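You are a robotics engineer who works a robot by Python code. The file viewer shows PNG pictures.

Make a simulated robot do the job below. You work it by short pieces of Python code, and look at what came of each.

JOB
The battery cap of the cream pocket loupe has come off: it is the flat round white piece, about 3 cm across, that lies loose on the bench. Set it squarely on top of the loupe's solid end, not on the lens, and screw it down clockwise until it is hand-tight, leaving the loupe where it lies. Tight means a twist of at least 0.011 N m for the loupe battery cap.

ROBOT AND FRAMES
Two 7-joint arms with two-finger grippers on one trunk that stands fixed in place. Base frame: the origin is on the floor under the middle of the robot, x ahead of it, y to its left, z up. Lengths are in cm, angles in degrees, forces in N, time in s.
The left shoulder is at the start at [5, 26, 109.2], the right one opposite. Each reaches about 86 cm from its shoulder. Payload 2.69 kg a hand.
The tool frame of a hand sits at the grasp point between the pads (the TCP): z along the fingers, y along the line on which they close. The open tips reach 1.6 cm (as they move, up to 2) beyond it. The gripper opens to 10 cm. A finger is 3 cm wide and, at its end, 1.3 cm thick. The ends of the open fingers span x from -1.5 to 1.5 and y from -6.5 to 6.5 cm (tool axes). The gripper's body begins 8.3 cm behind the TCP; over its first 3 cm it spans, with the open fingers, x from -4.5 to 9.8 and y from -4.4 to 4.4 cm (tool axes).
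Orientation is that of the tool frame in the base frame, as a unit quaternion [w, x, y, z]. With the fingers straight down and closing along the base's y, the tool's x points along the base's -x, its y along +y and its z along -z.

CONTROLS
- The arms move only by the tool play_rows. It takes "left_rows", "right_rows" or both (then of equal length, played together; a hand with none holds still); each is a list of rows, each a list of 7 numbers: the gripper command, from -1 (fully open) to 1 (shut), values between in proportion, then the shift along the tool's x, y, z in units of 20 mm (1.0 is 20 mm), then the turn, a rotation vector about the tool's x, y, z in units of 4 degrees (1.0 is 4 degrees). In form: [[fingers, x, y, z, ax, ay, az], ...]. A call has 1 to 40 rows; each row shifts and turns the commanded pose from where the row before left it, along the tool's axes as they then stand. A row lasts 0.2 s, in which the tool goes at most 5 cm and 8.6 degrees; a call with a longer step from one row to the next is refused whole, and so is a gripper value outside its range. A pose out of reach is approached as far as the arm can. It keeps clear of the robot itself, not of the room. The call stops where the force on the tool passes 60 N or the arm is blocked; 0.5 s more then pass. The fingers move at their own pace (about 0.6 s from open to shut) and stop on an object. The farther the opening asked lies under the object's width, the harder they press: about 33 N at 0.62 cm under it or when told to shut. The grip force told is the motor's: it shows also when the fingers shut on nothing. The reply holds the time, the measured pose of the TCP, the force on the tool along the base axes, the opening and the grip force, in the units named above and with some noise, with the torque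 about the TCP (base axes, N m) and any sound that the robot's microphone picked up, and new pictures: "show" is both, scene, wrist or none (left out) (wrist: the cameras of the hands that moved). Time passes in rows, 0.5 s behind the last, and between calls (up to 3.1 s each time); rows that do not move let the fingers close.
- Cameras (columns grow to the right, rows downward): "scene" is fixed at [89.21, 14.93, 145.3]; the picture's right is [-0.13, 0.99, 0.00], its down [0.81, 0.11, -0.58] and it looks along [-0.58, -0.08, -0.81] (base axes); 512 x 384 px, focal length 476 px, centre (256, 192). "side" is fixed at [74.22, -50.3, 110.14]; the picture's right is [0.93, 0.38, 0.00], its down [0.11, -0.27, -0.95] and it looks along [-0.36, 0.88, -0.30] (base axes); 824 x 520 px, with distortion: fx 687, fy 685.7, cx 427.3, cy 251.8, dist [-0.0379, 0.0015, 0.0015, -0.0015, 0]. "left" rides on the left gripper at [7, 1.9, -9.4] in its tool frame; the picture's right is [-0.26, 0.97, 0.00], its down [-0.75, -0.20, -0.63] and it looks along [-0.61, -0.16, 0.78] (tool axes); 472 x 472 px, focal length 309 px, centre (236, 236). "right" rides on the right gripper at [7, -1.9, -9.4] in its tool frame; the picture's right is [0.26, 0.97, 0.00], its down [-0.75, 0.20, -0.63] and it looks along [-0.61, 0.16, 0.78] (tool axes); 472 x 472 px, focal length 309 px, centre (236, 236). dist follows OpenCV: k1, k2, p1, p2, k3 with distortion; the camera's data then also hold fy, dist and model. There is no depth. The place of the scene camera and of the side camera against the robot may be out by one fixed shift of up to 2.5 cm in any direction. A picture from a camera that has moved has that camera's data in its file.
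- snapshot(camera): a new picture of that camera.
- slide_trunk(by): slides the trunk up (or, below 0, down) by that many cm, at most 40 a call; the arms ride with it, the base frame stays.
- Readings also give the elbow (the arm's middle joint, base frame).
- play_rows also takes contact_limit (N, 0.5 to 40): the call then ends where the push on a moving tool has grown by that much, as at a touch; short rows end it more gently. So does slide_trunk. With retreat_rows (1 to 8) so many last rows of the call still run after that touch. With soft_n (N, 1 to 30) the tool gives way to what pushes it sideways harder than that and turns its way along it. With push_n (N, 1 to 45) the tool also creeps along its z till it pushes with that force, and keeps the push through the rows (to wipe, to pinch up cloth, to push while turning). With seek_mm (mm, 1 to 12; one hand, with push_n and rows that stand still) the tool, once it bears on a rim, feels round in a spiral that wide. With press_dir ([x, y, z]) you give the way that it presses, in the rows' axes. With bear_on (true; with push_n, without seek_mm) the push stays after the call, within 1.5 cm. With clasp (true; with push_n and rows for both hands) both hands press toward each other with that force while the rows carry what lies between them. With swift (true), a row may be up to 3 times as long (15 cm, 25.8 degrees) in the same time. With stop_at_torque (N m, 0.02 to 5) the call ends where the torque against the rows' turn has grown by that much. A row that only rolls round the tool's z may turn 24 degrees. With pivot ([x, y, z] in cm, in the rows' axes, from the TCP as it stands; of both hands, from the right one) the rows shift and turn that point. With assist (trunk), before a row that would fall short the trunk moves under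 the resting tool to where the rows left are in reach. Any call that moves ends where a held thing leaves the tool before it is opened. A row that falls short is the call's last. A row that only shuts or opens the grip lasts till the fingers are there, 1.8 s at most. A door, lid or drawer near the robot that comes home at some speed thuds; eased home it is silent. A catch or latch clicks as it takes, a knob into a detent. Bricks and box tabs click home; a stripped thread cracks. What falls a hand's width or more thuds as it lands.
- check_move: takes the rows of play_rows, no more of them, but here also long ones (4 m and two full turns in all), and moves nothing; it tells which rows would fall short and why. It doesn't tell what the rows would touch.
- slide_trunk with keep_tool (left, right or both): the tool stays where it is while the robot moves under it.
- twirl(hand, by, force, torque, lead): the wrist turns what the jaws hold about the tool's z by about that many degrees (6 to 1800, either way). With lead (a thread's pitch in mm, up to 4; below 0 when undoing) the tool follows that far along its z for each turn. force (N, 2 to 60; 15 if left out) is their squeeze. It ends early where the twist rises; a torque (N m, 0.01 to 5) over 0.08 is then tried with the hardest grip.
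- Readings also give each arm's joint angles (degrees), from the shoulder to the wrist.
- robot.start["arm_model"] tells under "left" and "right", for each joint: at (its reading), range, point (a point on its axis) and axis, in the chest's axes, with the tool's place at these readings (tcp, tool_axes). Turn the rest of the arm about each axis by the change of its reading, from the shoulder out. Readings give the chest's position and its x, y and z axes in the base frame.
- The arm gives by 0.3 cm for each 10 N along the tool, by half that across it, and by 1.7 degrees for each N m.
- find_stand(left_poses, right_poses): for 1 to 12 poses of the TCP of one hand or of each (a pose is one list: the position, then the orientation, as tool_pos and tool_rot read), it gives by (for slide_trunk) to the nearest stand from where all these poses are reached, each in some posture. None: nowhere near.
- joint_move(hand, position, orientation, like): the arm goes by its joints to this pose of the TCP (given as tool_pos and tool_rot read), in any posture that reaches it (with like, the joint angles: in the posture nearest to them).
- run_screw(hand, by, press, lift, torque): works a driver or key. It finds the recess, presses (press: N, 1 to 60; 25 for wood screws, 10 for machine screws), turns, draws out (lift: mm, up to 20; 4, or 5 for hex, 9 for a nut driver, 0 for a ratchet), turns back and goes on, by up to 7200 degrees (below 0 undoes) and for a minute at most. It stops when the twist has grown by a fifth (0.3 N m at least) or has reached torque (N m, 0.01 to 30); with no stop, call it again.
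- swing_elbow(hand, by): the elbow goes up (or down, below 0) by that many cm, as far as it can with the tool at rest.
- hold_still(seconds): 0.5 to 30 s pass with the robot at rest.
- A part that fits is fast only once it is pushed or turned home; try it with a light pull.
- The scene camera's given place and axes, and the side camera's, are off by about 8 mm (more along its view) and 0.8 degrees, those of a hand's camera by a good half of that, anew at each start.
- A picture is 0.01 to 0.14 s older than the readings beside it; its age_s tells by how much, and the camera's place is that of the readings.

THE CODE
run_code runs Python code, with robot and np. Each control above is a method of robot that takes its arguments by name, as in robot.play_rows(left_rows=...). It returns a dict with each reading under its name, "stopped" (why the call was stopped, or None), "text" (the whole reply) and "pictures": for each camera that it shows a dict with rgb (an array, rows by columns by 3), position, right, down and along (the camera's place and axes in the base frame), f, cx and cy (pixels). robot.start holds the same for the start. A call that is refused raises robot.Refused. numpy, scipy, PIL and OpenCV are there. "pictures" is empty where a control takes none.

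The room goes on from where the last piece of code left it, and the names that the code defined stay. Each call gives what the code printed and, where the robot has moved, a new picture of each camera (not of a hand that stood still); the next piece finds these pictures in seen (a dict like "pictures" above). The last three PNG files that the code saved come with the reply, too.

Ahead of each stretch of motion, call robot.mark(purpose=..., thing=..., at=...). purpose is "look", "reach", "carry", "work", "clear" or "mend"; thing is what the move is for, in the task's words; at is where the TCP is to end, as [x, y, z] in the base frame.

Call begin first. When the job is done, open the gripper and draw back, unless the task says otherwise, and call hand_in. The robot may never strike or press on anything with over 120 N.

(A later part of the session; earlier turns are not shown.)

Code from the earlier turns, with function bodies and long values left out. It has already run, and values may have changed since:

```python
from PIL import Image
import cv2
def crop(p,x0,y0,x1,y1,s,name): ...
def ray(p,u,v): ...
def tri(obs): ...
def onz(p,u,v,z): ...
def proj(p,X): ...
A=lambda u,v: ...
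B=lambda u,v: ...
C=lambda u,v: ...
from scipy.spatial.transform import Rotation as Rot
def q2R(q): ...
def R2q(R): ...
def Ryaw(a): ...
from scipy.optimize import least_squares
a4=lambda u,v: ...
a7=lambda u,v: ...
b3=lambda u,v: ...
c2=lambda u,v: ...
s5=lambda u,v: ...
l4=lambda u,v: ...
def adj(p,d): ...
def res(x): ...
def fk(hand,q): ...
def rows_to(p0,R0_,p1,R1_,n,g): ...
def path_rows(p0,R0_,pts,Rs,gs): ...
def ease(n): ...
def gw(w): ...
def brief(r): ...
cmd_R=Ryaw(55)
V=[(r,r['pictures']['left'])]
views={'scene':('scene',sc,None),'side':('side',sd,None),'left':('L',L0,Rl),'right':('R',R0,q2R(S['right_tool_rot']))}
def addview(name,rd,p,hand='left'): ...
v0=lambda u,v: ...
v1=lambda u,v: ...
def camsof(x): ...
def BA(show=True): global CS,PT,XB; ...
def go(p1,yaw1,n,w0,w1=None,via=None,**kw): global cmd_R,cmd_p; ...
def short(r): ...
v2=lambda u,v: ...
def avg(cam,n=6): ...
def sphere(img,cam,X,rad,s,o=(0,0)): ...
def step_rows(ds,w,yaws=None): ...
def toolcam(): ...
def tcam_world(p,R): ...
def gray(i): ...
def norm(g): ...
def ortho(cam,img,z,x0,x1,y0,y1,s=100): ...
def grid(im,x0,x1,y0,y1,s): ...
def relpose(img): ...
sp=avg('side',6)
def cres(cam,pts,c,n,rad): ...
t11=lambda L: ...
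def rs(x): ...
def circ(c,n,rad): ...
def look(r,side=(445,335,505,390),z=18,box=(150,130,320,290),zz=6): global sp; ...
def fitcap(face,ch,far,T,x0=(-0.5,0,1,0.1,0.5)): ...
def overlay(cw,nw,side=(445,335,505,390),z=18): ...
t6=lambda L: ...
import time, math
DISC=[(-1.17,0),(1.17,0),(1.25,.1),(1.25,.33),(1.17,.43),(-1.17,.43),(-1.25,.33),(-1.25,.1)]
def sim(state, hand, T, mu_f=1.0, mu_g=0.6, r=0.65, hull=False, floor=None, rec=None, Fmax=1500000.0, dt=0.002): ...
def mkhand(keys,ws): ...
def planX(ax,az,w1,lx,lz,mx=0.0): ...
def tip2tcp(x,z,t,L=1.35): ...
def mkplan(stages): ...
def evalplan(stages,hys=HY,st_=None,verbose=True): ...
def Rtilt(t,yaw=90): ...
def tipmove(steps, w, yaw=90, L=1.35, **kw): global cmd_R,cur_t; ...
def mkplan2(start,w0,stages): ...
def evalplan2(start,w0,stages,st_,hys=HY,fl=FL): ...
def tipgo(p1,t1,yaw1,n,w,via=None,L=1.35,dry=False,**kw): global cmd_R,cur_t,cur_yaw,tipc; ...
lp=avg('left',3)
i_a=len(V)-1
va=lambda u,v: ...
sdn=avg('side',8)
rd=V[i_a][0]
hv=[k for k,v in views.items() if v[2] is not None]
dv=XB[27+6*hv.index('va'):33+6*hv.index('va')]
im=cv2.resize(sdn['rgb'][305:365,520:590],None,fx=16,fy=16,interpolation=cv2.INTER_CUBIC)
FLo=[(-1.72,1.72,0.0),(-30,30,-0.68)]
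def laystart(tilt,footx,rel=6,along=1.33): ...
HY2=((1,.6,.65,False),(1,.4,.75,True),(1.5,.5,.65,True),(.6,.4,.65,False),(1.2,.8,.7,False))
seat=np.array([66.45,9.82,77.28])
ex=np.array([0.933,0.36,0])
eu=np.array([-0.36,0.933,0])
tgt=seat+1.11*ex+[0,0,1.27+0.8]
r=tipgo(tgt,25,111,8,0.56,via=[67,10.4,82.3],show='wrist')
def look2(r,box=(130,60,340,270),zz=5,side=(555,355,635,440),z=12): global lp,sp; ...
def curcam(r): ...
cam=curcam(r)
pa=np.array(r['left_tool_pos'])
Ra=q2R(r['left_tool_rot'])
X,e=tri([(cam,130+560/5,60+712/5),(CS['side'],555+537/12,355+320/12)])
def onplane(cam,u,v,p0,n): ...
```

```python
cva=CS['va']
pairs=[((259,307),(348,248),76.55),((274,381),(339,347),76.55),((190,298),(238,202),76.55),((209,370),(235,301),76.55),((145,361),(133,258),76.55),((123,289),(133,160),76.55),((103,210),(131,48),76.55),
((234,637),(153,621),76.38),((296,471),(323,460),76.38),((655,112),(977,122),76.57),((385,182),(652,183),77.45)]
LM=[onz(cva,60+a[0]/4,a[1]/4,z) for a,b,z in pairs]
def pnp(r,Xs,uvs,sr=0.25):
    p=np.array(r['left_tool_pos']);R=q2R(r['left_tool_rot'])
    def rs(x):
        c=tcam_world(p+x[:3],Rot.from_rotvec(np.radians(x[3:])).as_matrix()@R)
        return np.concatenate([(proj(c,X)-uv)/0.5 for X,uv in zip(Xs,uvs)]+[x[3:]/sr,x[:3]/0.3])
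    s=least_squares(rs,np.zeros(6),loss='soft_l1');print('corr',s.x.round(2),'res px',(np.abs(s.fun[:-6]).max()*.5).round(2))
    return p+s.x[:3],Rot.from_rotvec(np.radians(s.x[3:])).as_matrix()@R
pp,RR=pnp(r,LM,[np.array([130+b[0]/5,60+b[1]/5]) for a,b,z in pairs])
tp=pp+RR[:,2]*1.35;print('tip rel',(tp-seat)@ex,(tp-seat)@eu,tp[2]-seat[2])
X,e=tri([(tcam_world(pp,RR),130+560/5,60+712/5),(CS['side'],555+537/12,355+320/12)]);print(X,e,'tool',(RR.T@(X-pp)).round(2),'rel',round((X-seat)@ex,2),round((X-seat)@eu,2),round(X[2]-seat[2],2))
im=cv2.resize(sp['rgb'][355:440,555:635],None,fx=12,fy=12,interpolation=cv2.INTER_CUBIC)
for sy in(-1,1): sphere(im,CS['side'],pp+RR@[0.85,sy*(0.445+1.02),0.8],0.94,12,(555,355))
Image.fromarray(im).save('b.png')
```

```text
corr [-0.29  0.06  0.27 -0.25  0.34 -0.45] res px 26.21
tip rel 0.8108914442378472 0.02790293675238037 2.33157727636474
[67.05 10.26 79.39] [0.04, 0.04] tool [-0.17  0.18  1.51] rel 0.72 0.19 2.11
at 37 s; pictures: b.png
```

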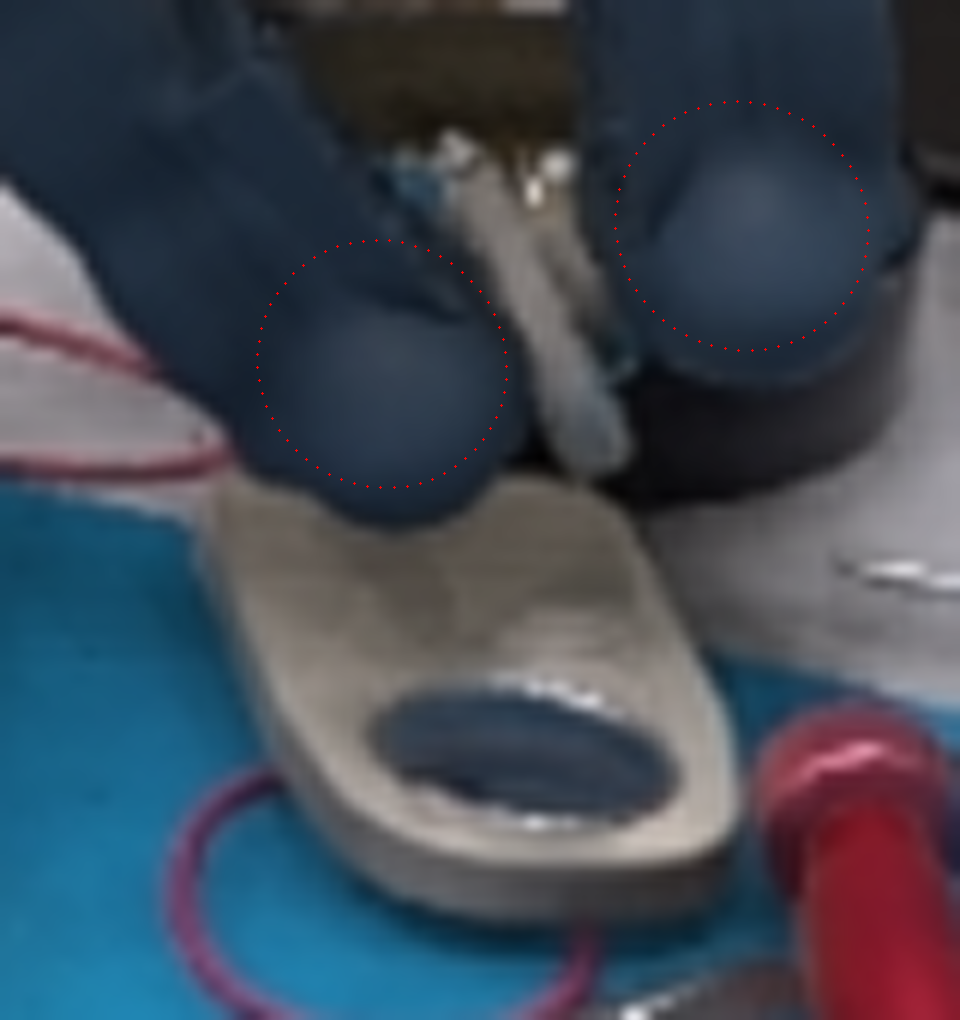

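```python
d=0.22*ex
steps=[(d[0]/2,d[1]/2,-0.25,25),(d[0]/2,d[1]/2,-0.2,25),(0,0,-0.1,25)]+[(0,0,-0.05,25)]*16
r=tipmove(steps,0.56,yaw=111,contact_limit=2.0,show='wrist');short(r);print(r['tip']);look2(r)
```

```text
{'stopped': "stopped in row 17 (left hand): the force on the tool changed by as much as was asked; the commanded pose now lies on the row's line, as far along as the tool got", 'clock': 40.5, 'left_tool_pos': [67.04, 10.12, 79.58], 'left_tool_rot': [-0.178, 0.803, -0.554, 0.126], 'left_force': [-0.1, 0.2, 1.6], 'left_ft_torque': [0.01, -0.02, 0.01], 'left_gripper_width': 0.89, 'left_finger_force': 10.2, 'left_joint angles': [80.6, 11.6, -79.2, 64.0, 54.0, -85.7, 162.0], 'left_elbow': [37.51, 30.65, 96.49], "left joints allow a turn about the tool's z of": [340.0, -10.0], 'chest position': [0.02, 0.11, 101.35]}
left joints allow a turn about the tool's z of: [340.0, -10.0]
stopped in row 17 (left hand): the force on the tool changed by as much as was asked; the commanded pose now lies on the row's line, as far along as the tool got
[67.57981897 10.31759228 78.35850388]
at 40 s; pictures: scene, left, side, a.png, b.png
```

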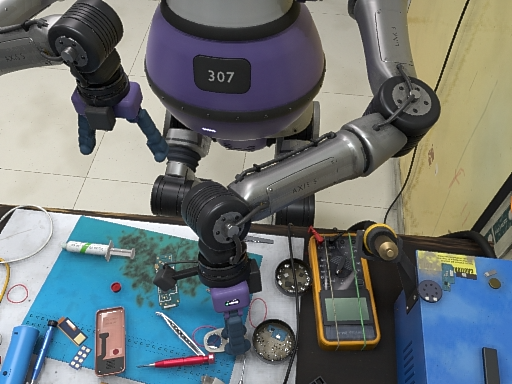

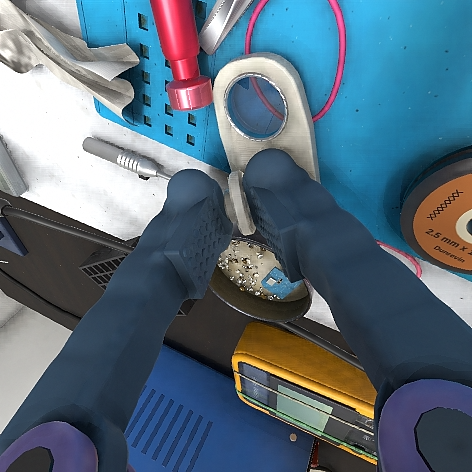

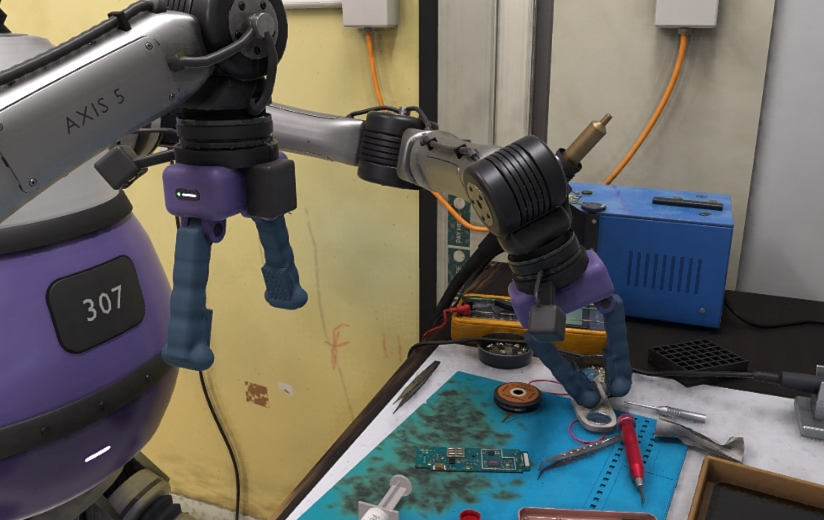

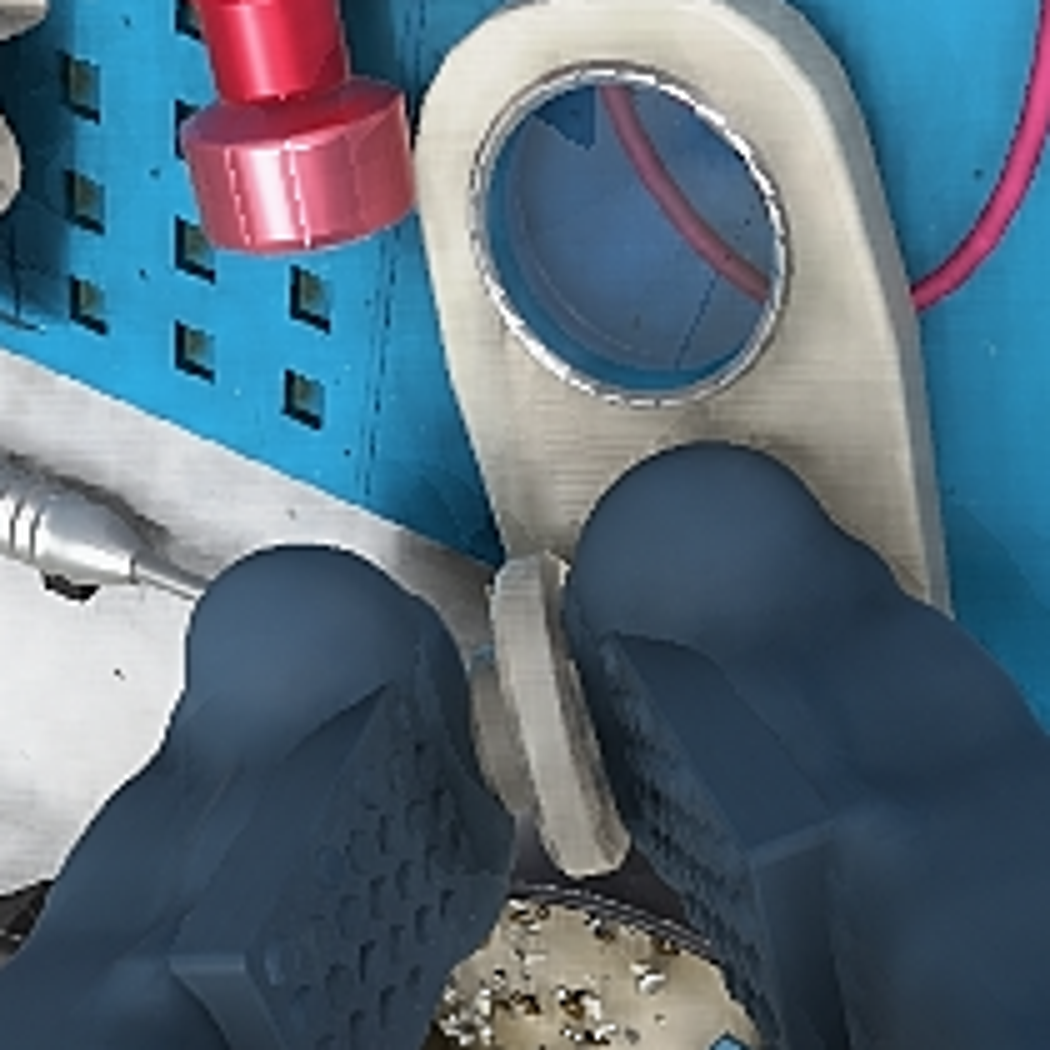

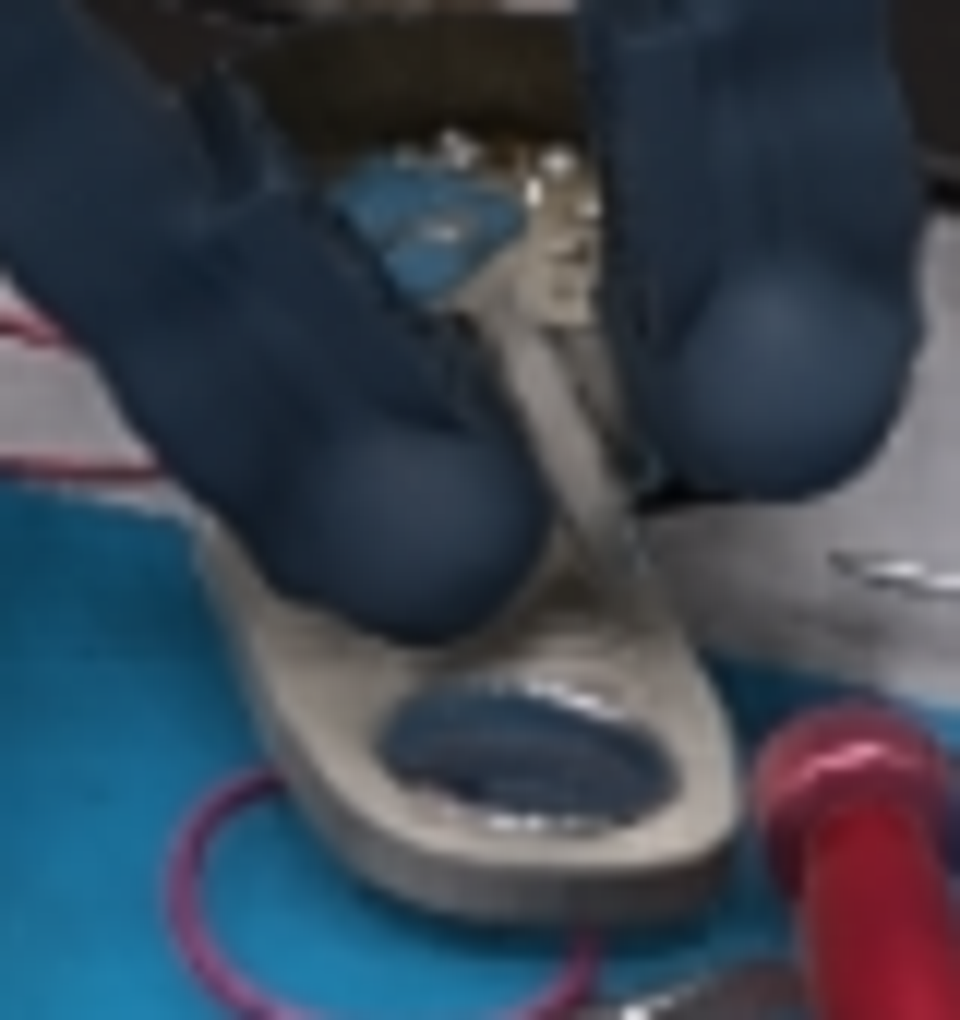

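```python
robot.mark(purpose='carry',thing='loupe battery cap',at=[65.0,9.3,80.3])
def sx(a,z,t=25): return (a*ex[0],a*ex[1],z,t)
steps=[sx(0,0.14),sx(0,0.03),sx(0,0),sx(-0.2,0.05),sx(-0.3,0.04),sx(-0.3,0.03),sx(-0.3,0.02),sx(-0.3,0.02),sx(-0.3,0.08),sx(-0.25,0.12),sx(-0.25,0.15)]
r=tipmove(steps,[0.56]+[1.4]*10,yaw=111,show='wrist');short(r);print(r['tip']);look2(r)
```

```text
{'stopped': None, 'clock': 43.3, 'left_tool_pos': [65.16, 9.39, 80.15], 'left_tool_rot': [-0.176, 0.806, -0.552, 0.123], 'left_force': [0.8, 0.4, 0.7], 'left_ft_torque': [-0.01, -0.02, 0.01], 'left_gripper_width': 1.36, 'left_finger_force': 0.1, 'left_joint angles': [80.4, 12.6, -78.7, 69.3, 53.9, -88.8, 165.4], 'left_elbow': [37.35, 31.24, 96.39], "left joints allow a turn about the tool's z of": [340.0, -50.0], 'chest position': [0.03, 0.11, 101.35]}
left joints allow a turn about the tool's z of: [340.0, -50.0]
[65.68974726  9.58960318 78.92442813]
at 43 s; pictures: scene, left, side, a.png, b.png
```

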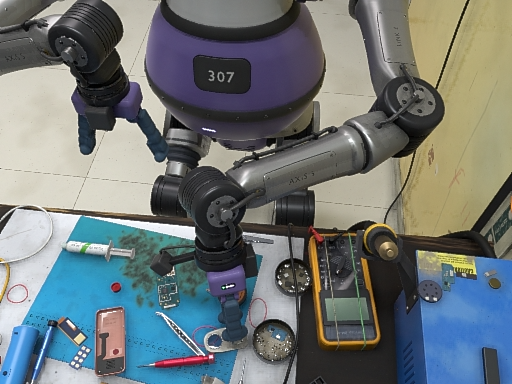

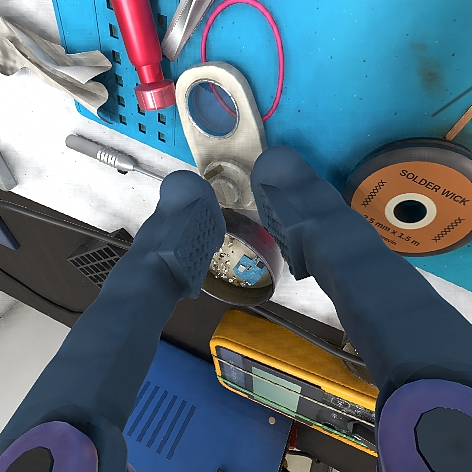

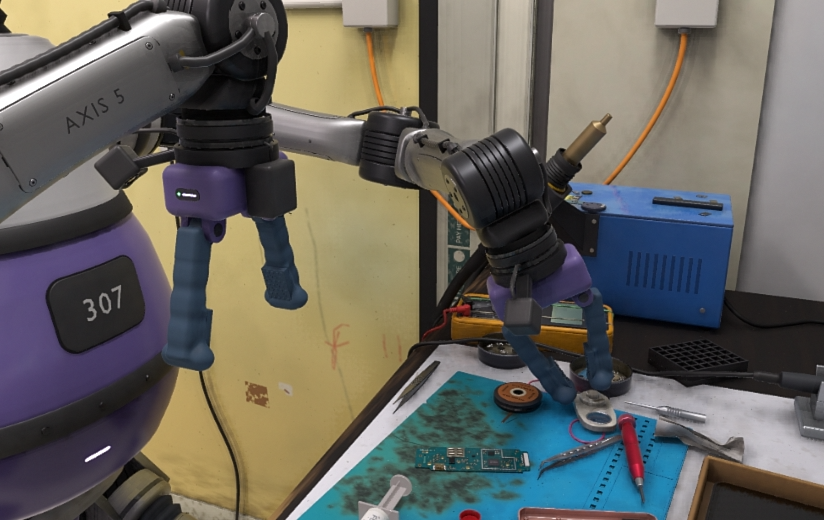

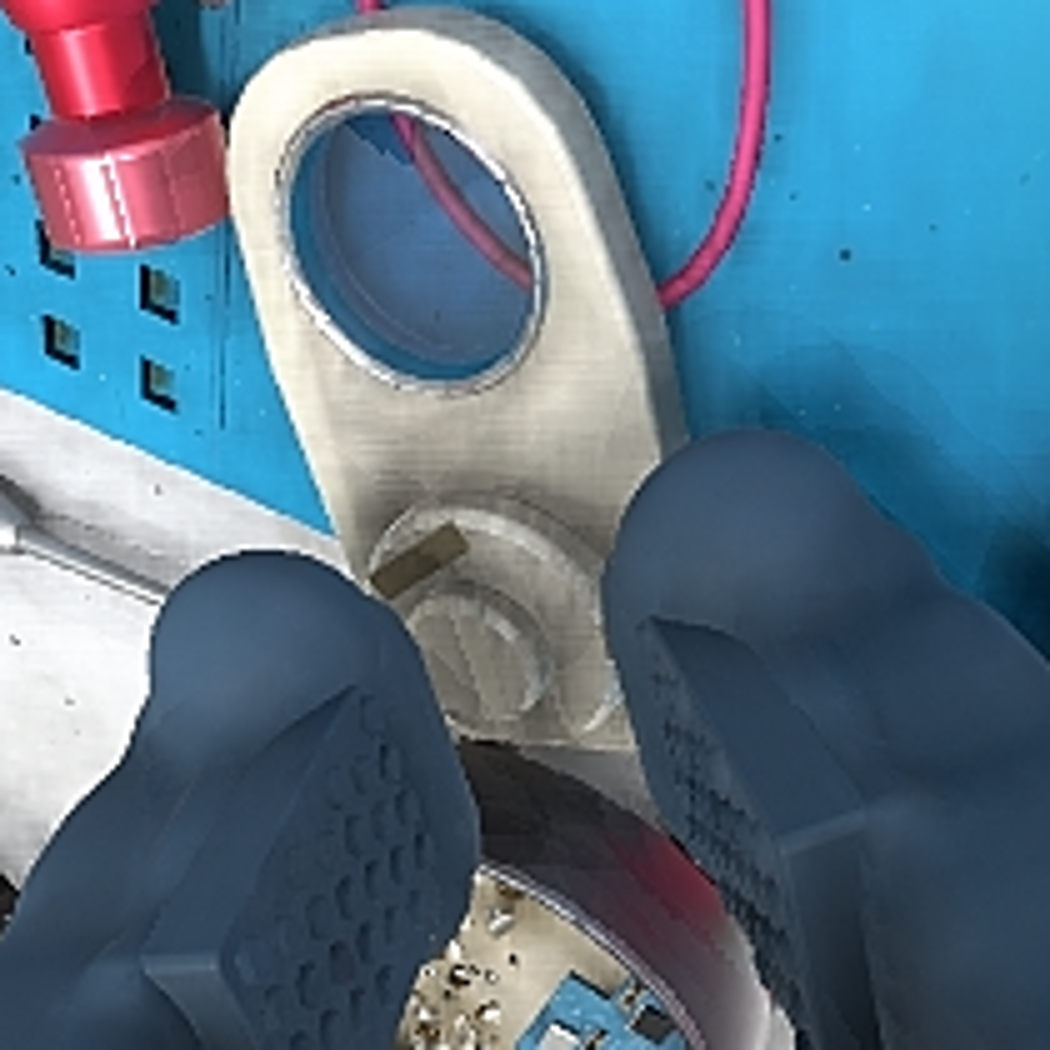

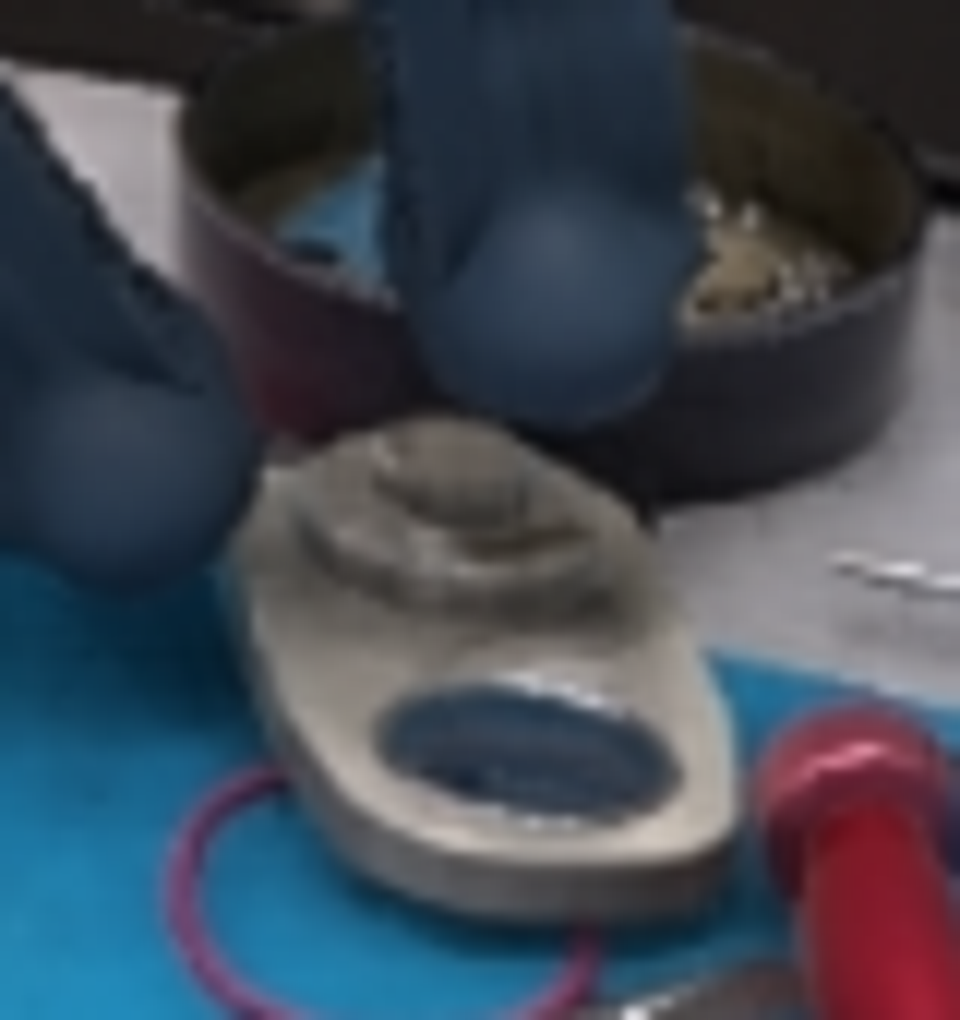

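```python
LM2=LM[:2]+[LM[3],LM[7],LM[8],LM[10]]
uv2=[(160,292),(160,384),(62,340),(15,640),(158,490),(411,243)]
pp,RR=pnp(r,LM2,[np.array([130+u/5,60+v/5]) for u,v in uv2]);cam=tcam_world(pp,RR)
def rel(X): return np.round([(X-seat)@ex,(X-seat)@eu,X[2]-seat[2]],2)
X,e=tri([(cam,130+472/5,60+660/5),(CS['side'],555+452/12,355+462/12)]);print('boss',X,e,rel(X))
def ortho2(cam,img,z,a0,a1,b0,b1,s=100):
    A_=np.arange(a0,a1,1/s)+.5/s;B_=np.arange(b0,b1,1/s)+.5/s
    Bm,Am=np.meshgrid(B_,A_);d=seat*[1,1,0]+Am[...,None]*ex+Bm[...,None]*eu+np.array([0,0,z])-cam['position']
    w=d@cam['along'];x=d@cam['right']/w;y=d@cam['down']/w
    if 'dist' in cam:
        k1,k2,p1,p2,k3=cam['dist'];r2=x*x+y*y;c=1+k1*r2+k2*r2*r2
        x,y=x*c+2*p1*x*y+p2*(r2+2*x*x),y*c+p1*(r2+2*y*y)+2*p2*x*y
    u=cam['cx']+cam['f']*x-.5;v=cam['cy']+cam.get('fy',cam['f'])*y-.5
    return grid(cv2.remap(img,u.astype(np.float32),v.astype(np.float32),cv2.INTER_CUBIC),a0,a1,b0,b1,s)
Image.fromarray(np.vstack([ortho2(cam,lp['rgb'],77.3,-2.5,2.5,-5.5,3.5,s=110),ortho2(cam,lp['rgb'],77.72,-2.5,2.5,-5.5,3.5,s=110)])).save('a.png')
im=cv2.resize(sp['rgb'][380:420,570:620],None,fx=20,fy=20,interpolation=cv2.INTER_CUBIC)
for zz,rad in((-0.8,1.2),(-0.4,1.22),(0,0.58)):
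    for Y in circ(X+[0,0,zz],np.array([0,0,1.]),rad): cv2.circle(im,tuple(((proj(CS['side'],Y)-[570,380])*20).round().astype(int).tolist()),2,(255,0,0),-1)
Image.fromarray(im).save('b.png')
```

```text
corr [-0.15 -0.12  0.11 -0.02 -0.03 -0.16] res px 0.48
boss [66.51 10.   78.14] [0.02, 0.02] [0.12 0.15 0.86]
at 43 s; pictures: a.png, b.png
```

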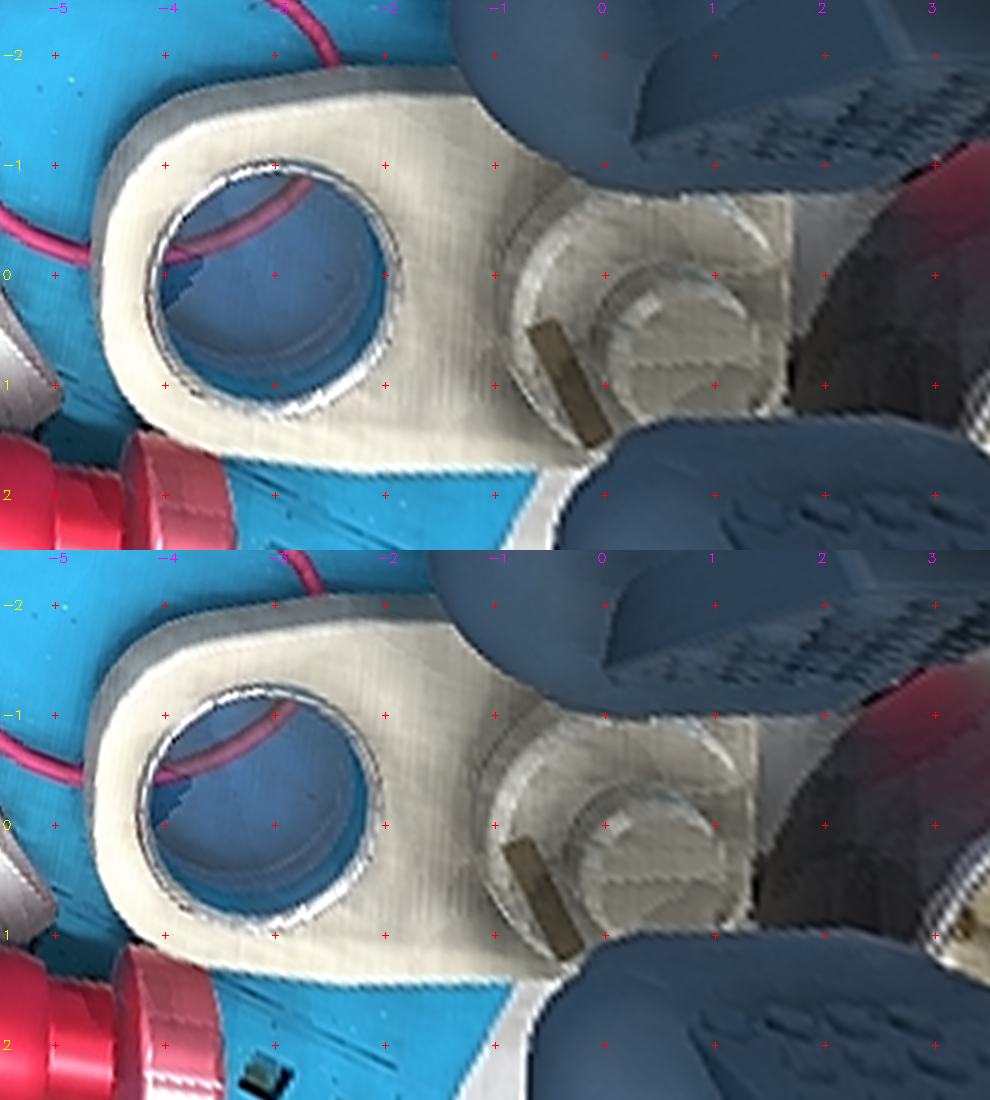

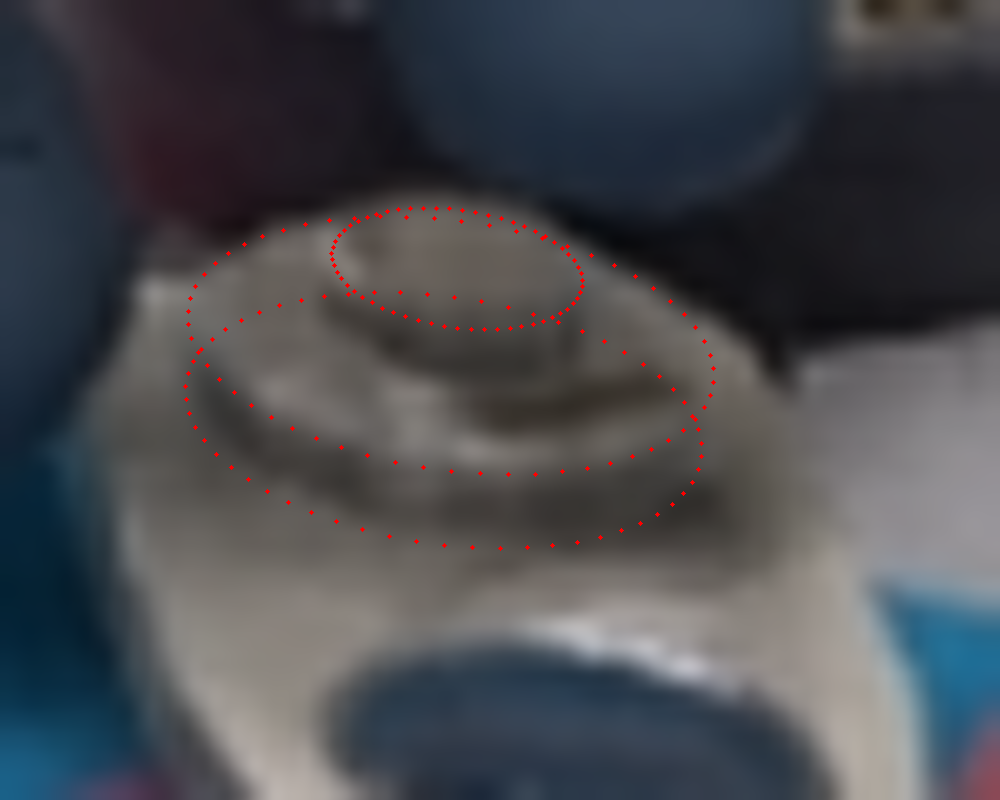

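```python
capc=np.array([66.51,10.0,77.31])
RT=Rot.from_rotvec(np.radians(2.0)*np.cross([0,0,1],eu)).as_matrix()
nrm=RT[:,2];print(nrm)
def Rs_(yaw): return RT@Ryaw(yaw)
def posego(p0,R0_,p1,R1_,n,ws,via=None,L=1.35,dry=False,extra=None,**kw):
    # p0,p1: point between the fingertips
    global cmd_R
    pm=(p0+p1)/2 if via is None else np.array(via,float);rv=Rot.from_matrix(R0_.T@R1_).as_rotvec();pts=[];Rs=[]
    for s in ease(n):
        Rk=R0_@Rot.from_rotvec(rv*s).as_matrix();Rs.append(Rk);pts.append((1-s)**2*p0+2*s*(1-s)*pm+s*s*p1-Rk[:,2]*L)
    ws=ws if isinstance(ws,list) else [ws]*n
    rows=path_rows(p0-R0_[:,2]*L,R0_,pts,Rs,[gw(q) for q in ws])
    if dry: return robot.check_move(left_rows=rows+(extra or []))['text']
    r=robot.play_rows(left_rows=rows,**kw);cmd_R=R1_
    r['tip']=np.array(r['left_tool_pos'])+q2R(r['left_tool_rot'])[:,2]*L
    return r
tp=pp+RR[:,2]*1.35;print(tp)
p1=capc+nrm*(0.38+0.5+1.2)
for yaw in(125,132,138):
    print(yaw,posego(tp,cmd_R,p1,Rs_(yaw),9,1.4,via=[65.6,9.5,80.0],dry=True,extra=[[gw(1.4),0,0,0.6,0,0,0]]+[[gw(1.4),0,0,0,0,0,5.5]]*15))
```

```text
[-0.01256382  0.03256123  0.99939077]
[65.54539021  9.46898672 79.03268721]
125 every row is in reach
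132 every row is in reach
138 every row is in reach
at 43 s; pictures: scene, side
```

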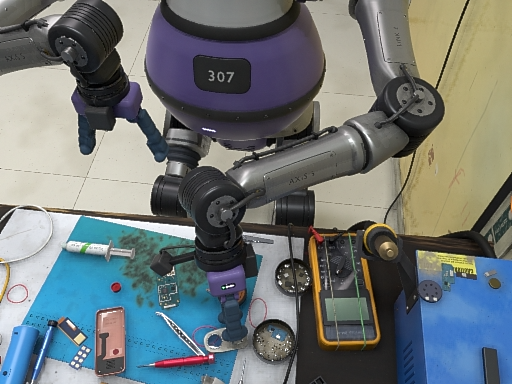

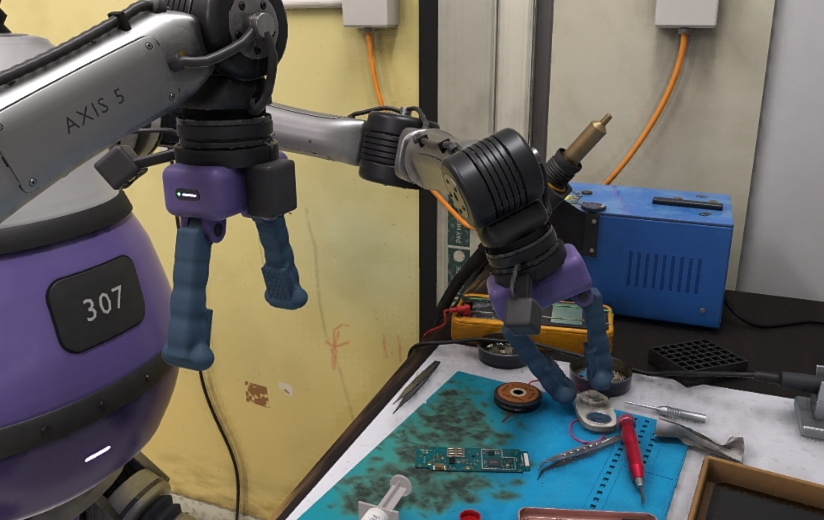

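```python
robot.mark(purpose='reach',thing='loupe battery cap',at=[66.5,10.05,79.55])
r=posego(tp,cmd_R,p1,Rs_(130),9,1.55,via=[65.6,9.5,79.8],show='wrist');short(r);print(r['tip'],p1)
look2(r,box=(130,30,340,260))
```

```text
{'stopped': None, 'clock': 45.5, 'left_tool_pos': [66.47, 10.15, 80.66], 'left_tool_rot': [0.014, 0.905, -0.424, 0.013], 'left_force': [0.5, 0.2, -0.5], 'left_ft_torque': [0.0, -0.01, 0.0], 'left_gripper_width': 1.49, 'left_finger_force': 0.1, 'left_joint angles': [82.8, 2.2, -67.0, 35.6, 68.7, -95.3, 160.5], 'left_elbow': [38.05, 25.49, 97.88], "left joints allow a turn about the tool's z of": [330.0, -10.0], 'chest position': [0.03, 0.12, 101.35]}
left joints allow a turn about the tool's z of: [330.0, -10.0]
[66.48575144 10.10086762 79.31098632] [66.48386726 10.06772736 79.38873281]
at 45 s; pictures: scene, left, side, a.png, b.png
```

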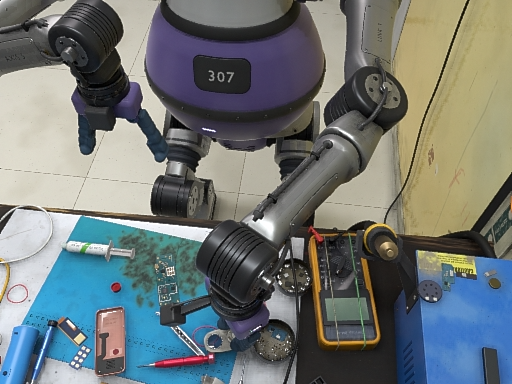

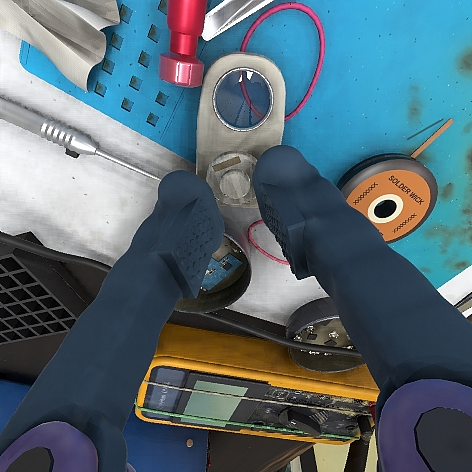

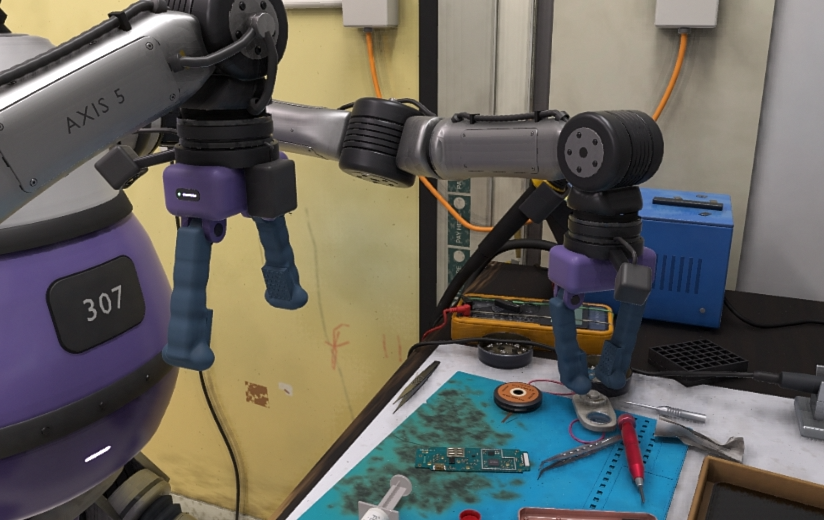

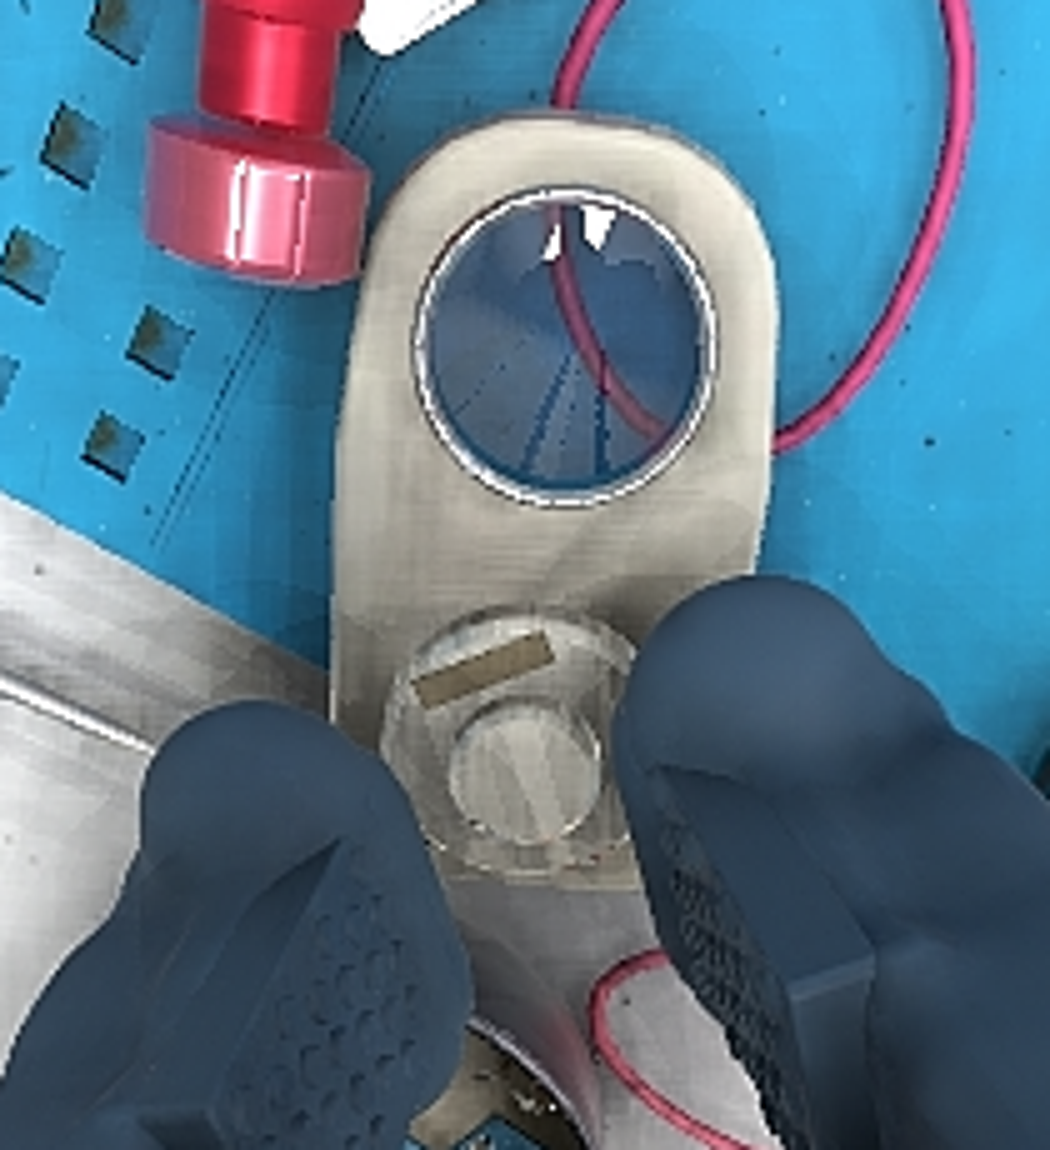

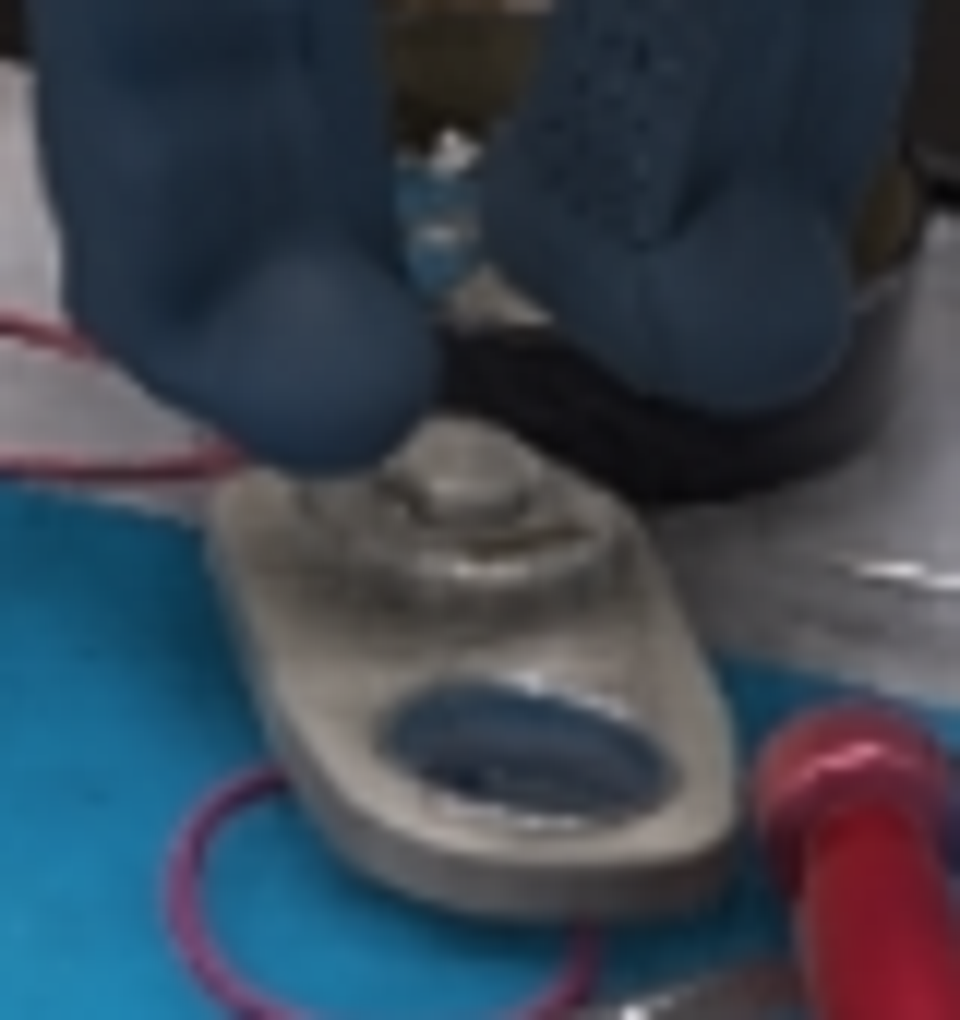

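```python
T5=lambda u,v:np.array([130+u/5,30+v/5])
pp,RR=pnp(r,[LM[0],LM[1],LM[2],LM[8],LM[9],LM[10]],[T5(160,342),T5(113,445),T5(30,265),T5(39,570),T5(929,442),T5(566,345)]);cam=tcam_world(pp,RR)
X,e=tri([(cam,*T5(524,778)),(CS['side'],555+452/12,355+462/12)]);print('boss',X,e,rel(X),'tool',(RR.T@(X-pp)).round(2))
Xb=onz(cam,*T5(524,778),78.14);print(rel(Xb),'tool',(RR.T@(Xb-pp)).round(2))
Image.fromarray(np.vstack([ortho2(cam,lp['rgb'],77.3,-2.5,2.5,-5.5,3.5,s=110),ortho2(cam,lp['rgb'],77.72,-2.5,2.5,-5.5,3.5,s=110)])).save('a.png')
V_up=(r,lp,pp,RR)
```

```text
corr [-0.05 -0.06  0.12 -0.07 -0.07 -0.13] res px 3.1
boss [66.52 10.08 78.08] [0.03, 0.03] [0.16 0.22 0.8 ] tool [-0.03 -0.11  2.7 ]
[0.18 0.17 0.86] tool [ 0.02 -0.12  2.64]
at 45 s; pictures: a.png
```

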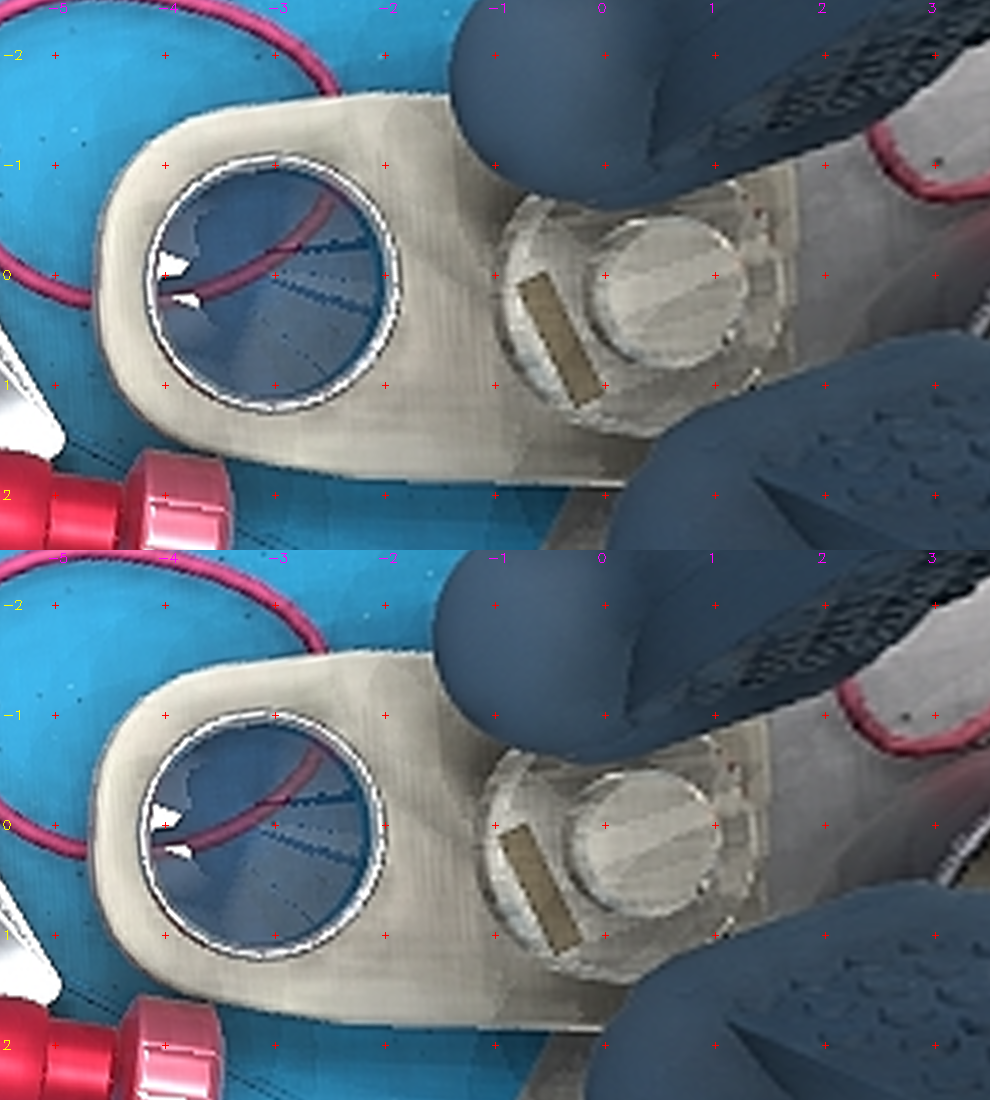

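```python
g=gw(1.55)
rows=[[g,0,-0.055/2,0.35/2,0,0,0],[g,0,-0.055/2,0.35/2,0,0,0],[g,0,0,0.2/2,0,0,0],[g,0,0,0.1/2,0,0,0]]+[[g,0,0,0.05/2,0,0,0]]*12
r=robot.play_rows(left_rows=rows,contact_limit=2.5,show='wrist');short(r)
look2(r,box=(130,30,340,260))
```

```text
{'stopped': "stopped in row 11 (left hand): the force on the tool changed by as much as was asked; the commanded pose now lies on the row's line, as far along as the tool got", 'clock': 48.2, 'left_tool_pos': [66.68, 10.13, 79.66], 'left_tool_rot': [0.013, 0.906, -0.424, 0.014], 'left_force': [0.1, 0.4, 0.9], 'left_ft_torque': [0.01, 0.01, 0.01], 'left_gripper_width': 1.49, 'left_finger_force': 0.0, 'left_joint angles': [82.0, 1.9, -67.0, 34.7, 68.1, -94.2, 159.8], 'left_elbow': [37.57, 25.29, 97.39], "left joints allow a turn about the tool's z of": [330.0, -10.0], 'chest position': [0.02, 0.11, 101.35]}
left joints allow a turn about the tool's z of: [330.0, -10.0]
stopped in row 11 (left hand): the force on the tool changed by as much as was asked; the commanded pose now lies on the row's line, as far along as the tool got
at 48 s; pictures: scene, left, side, a.png, b.png
```

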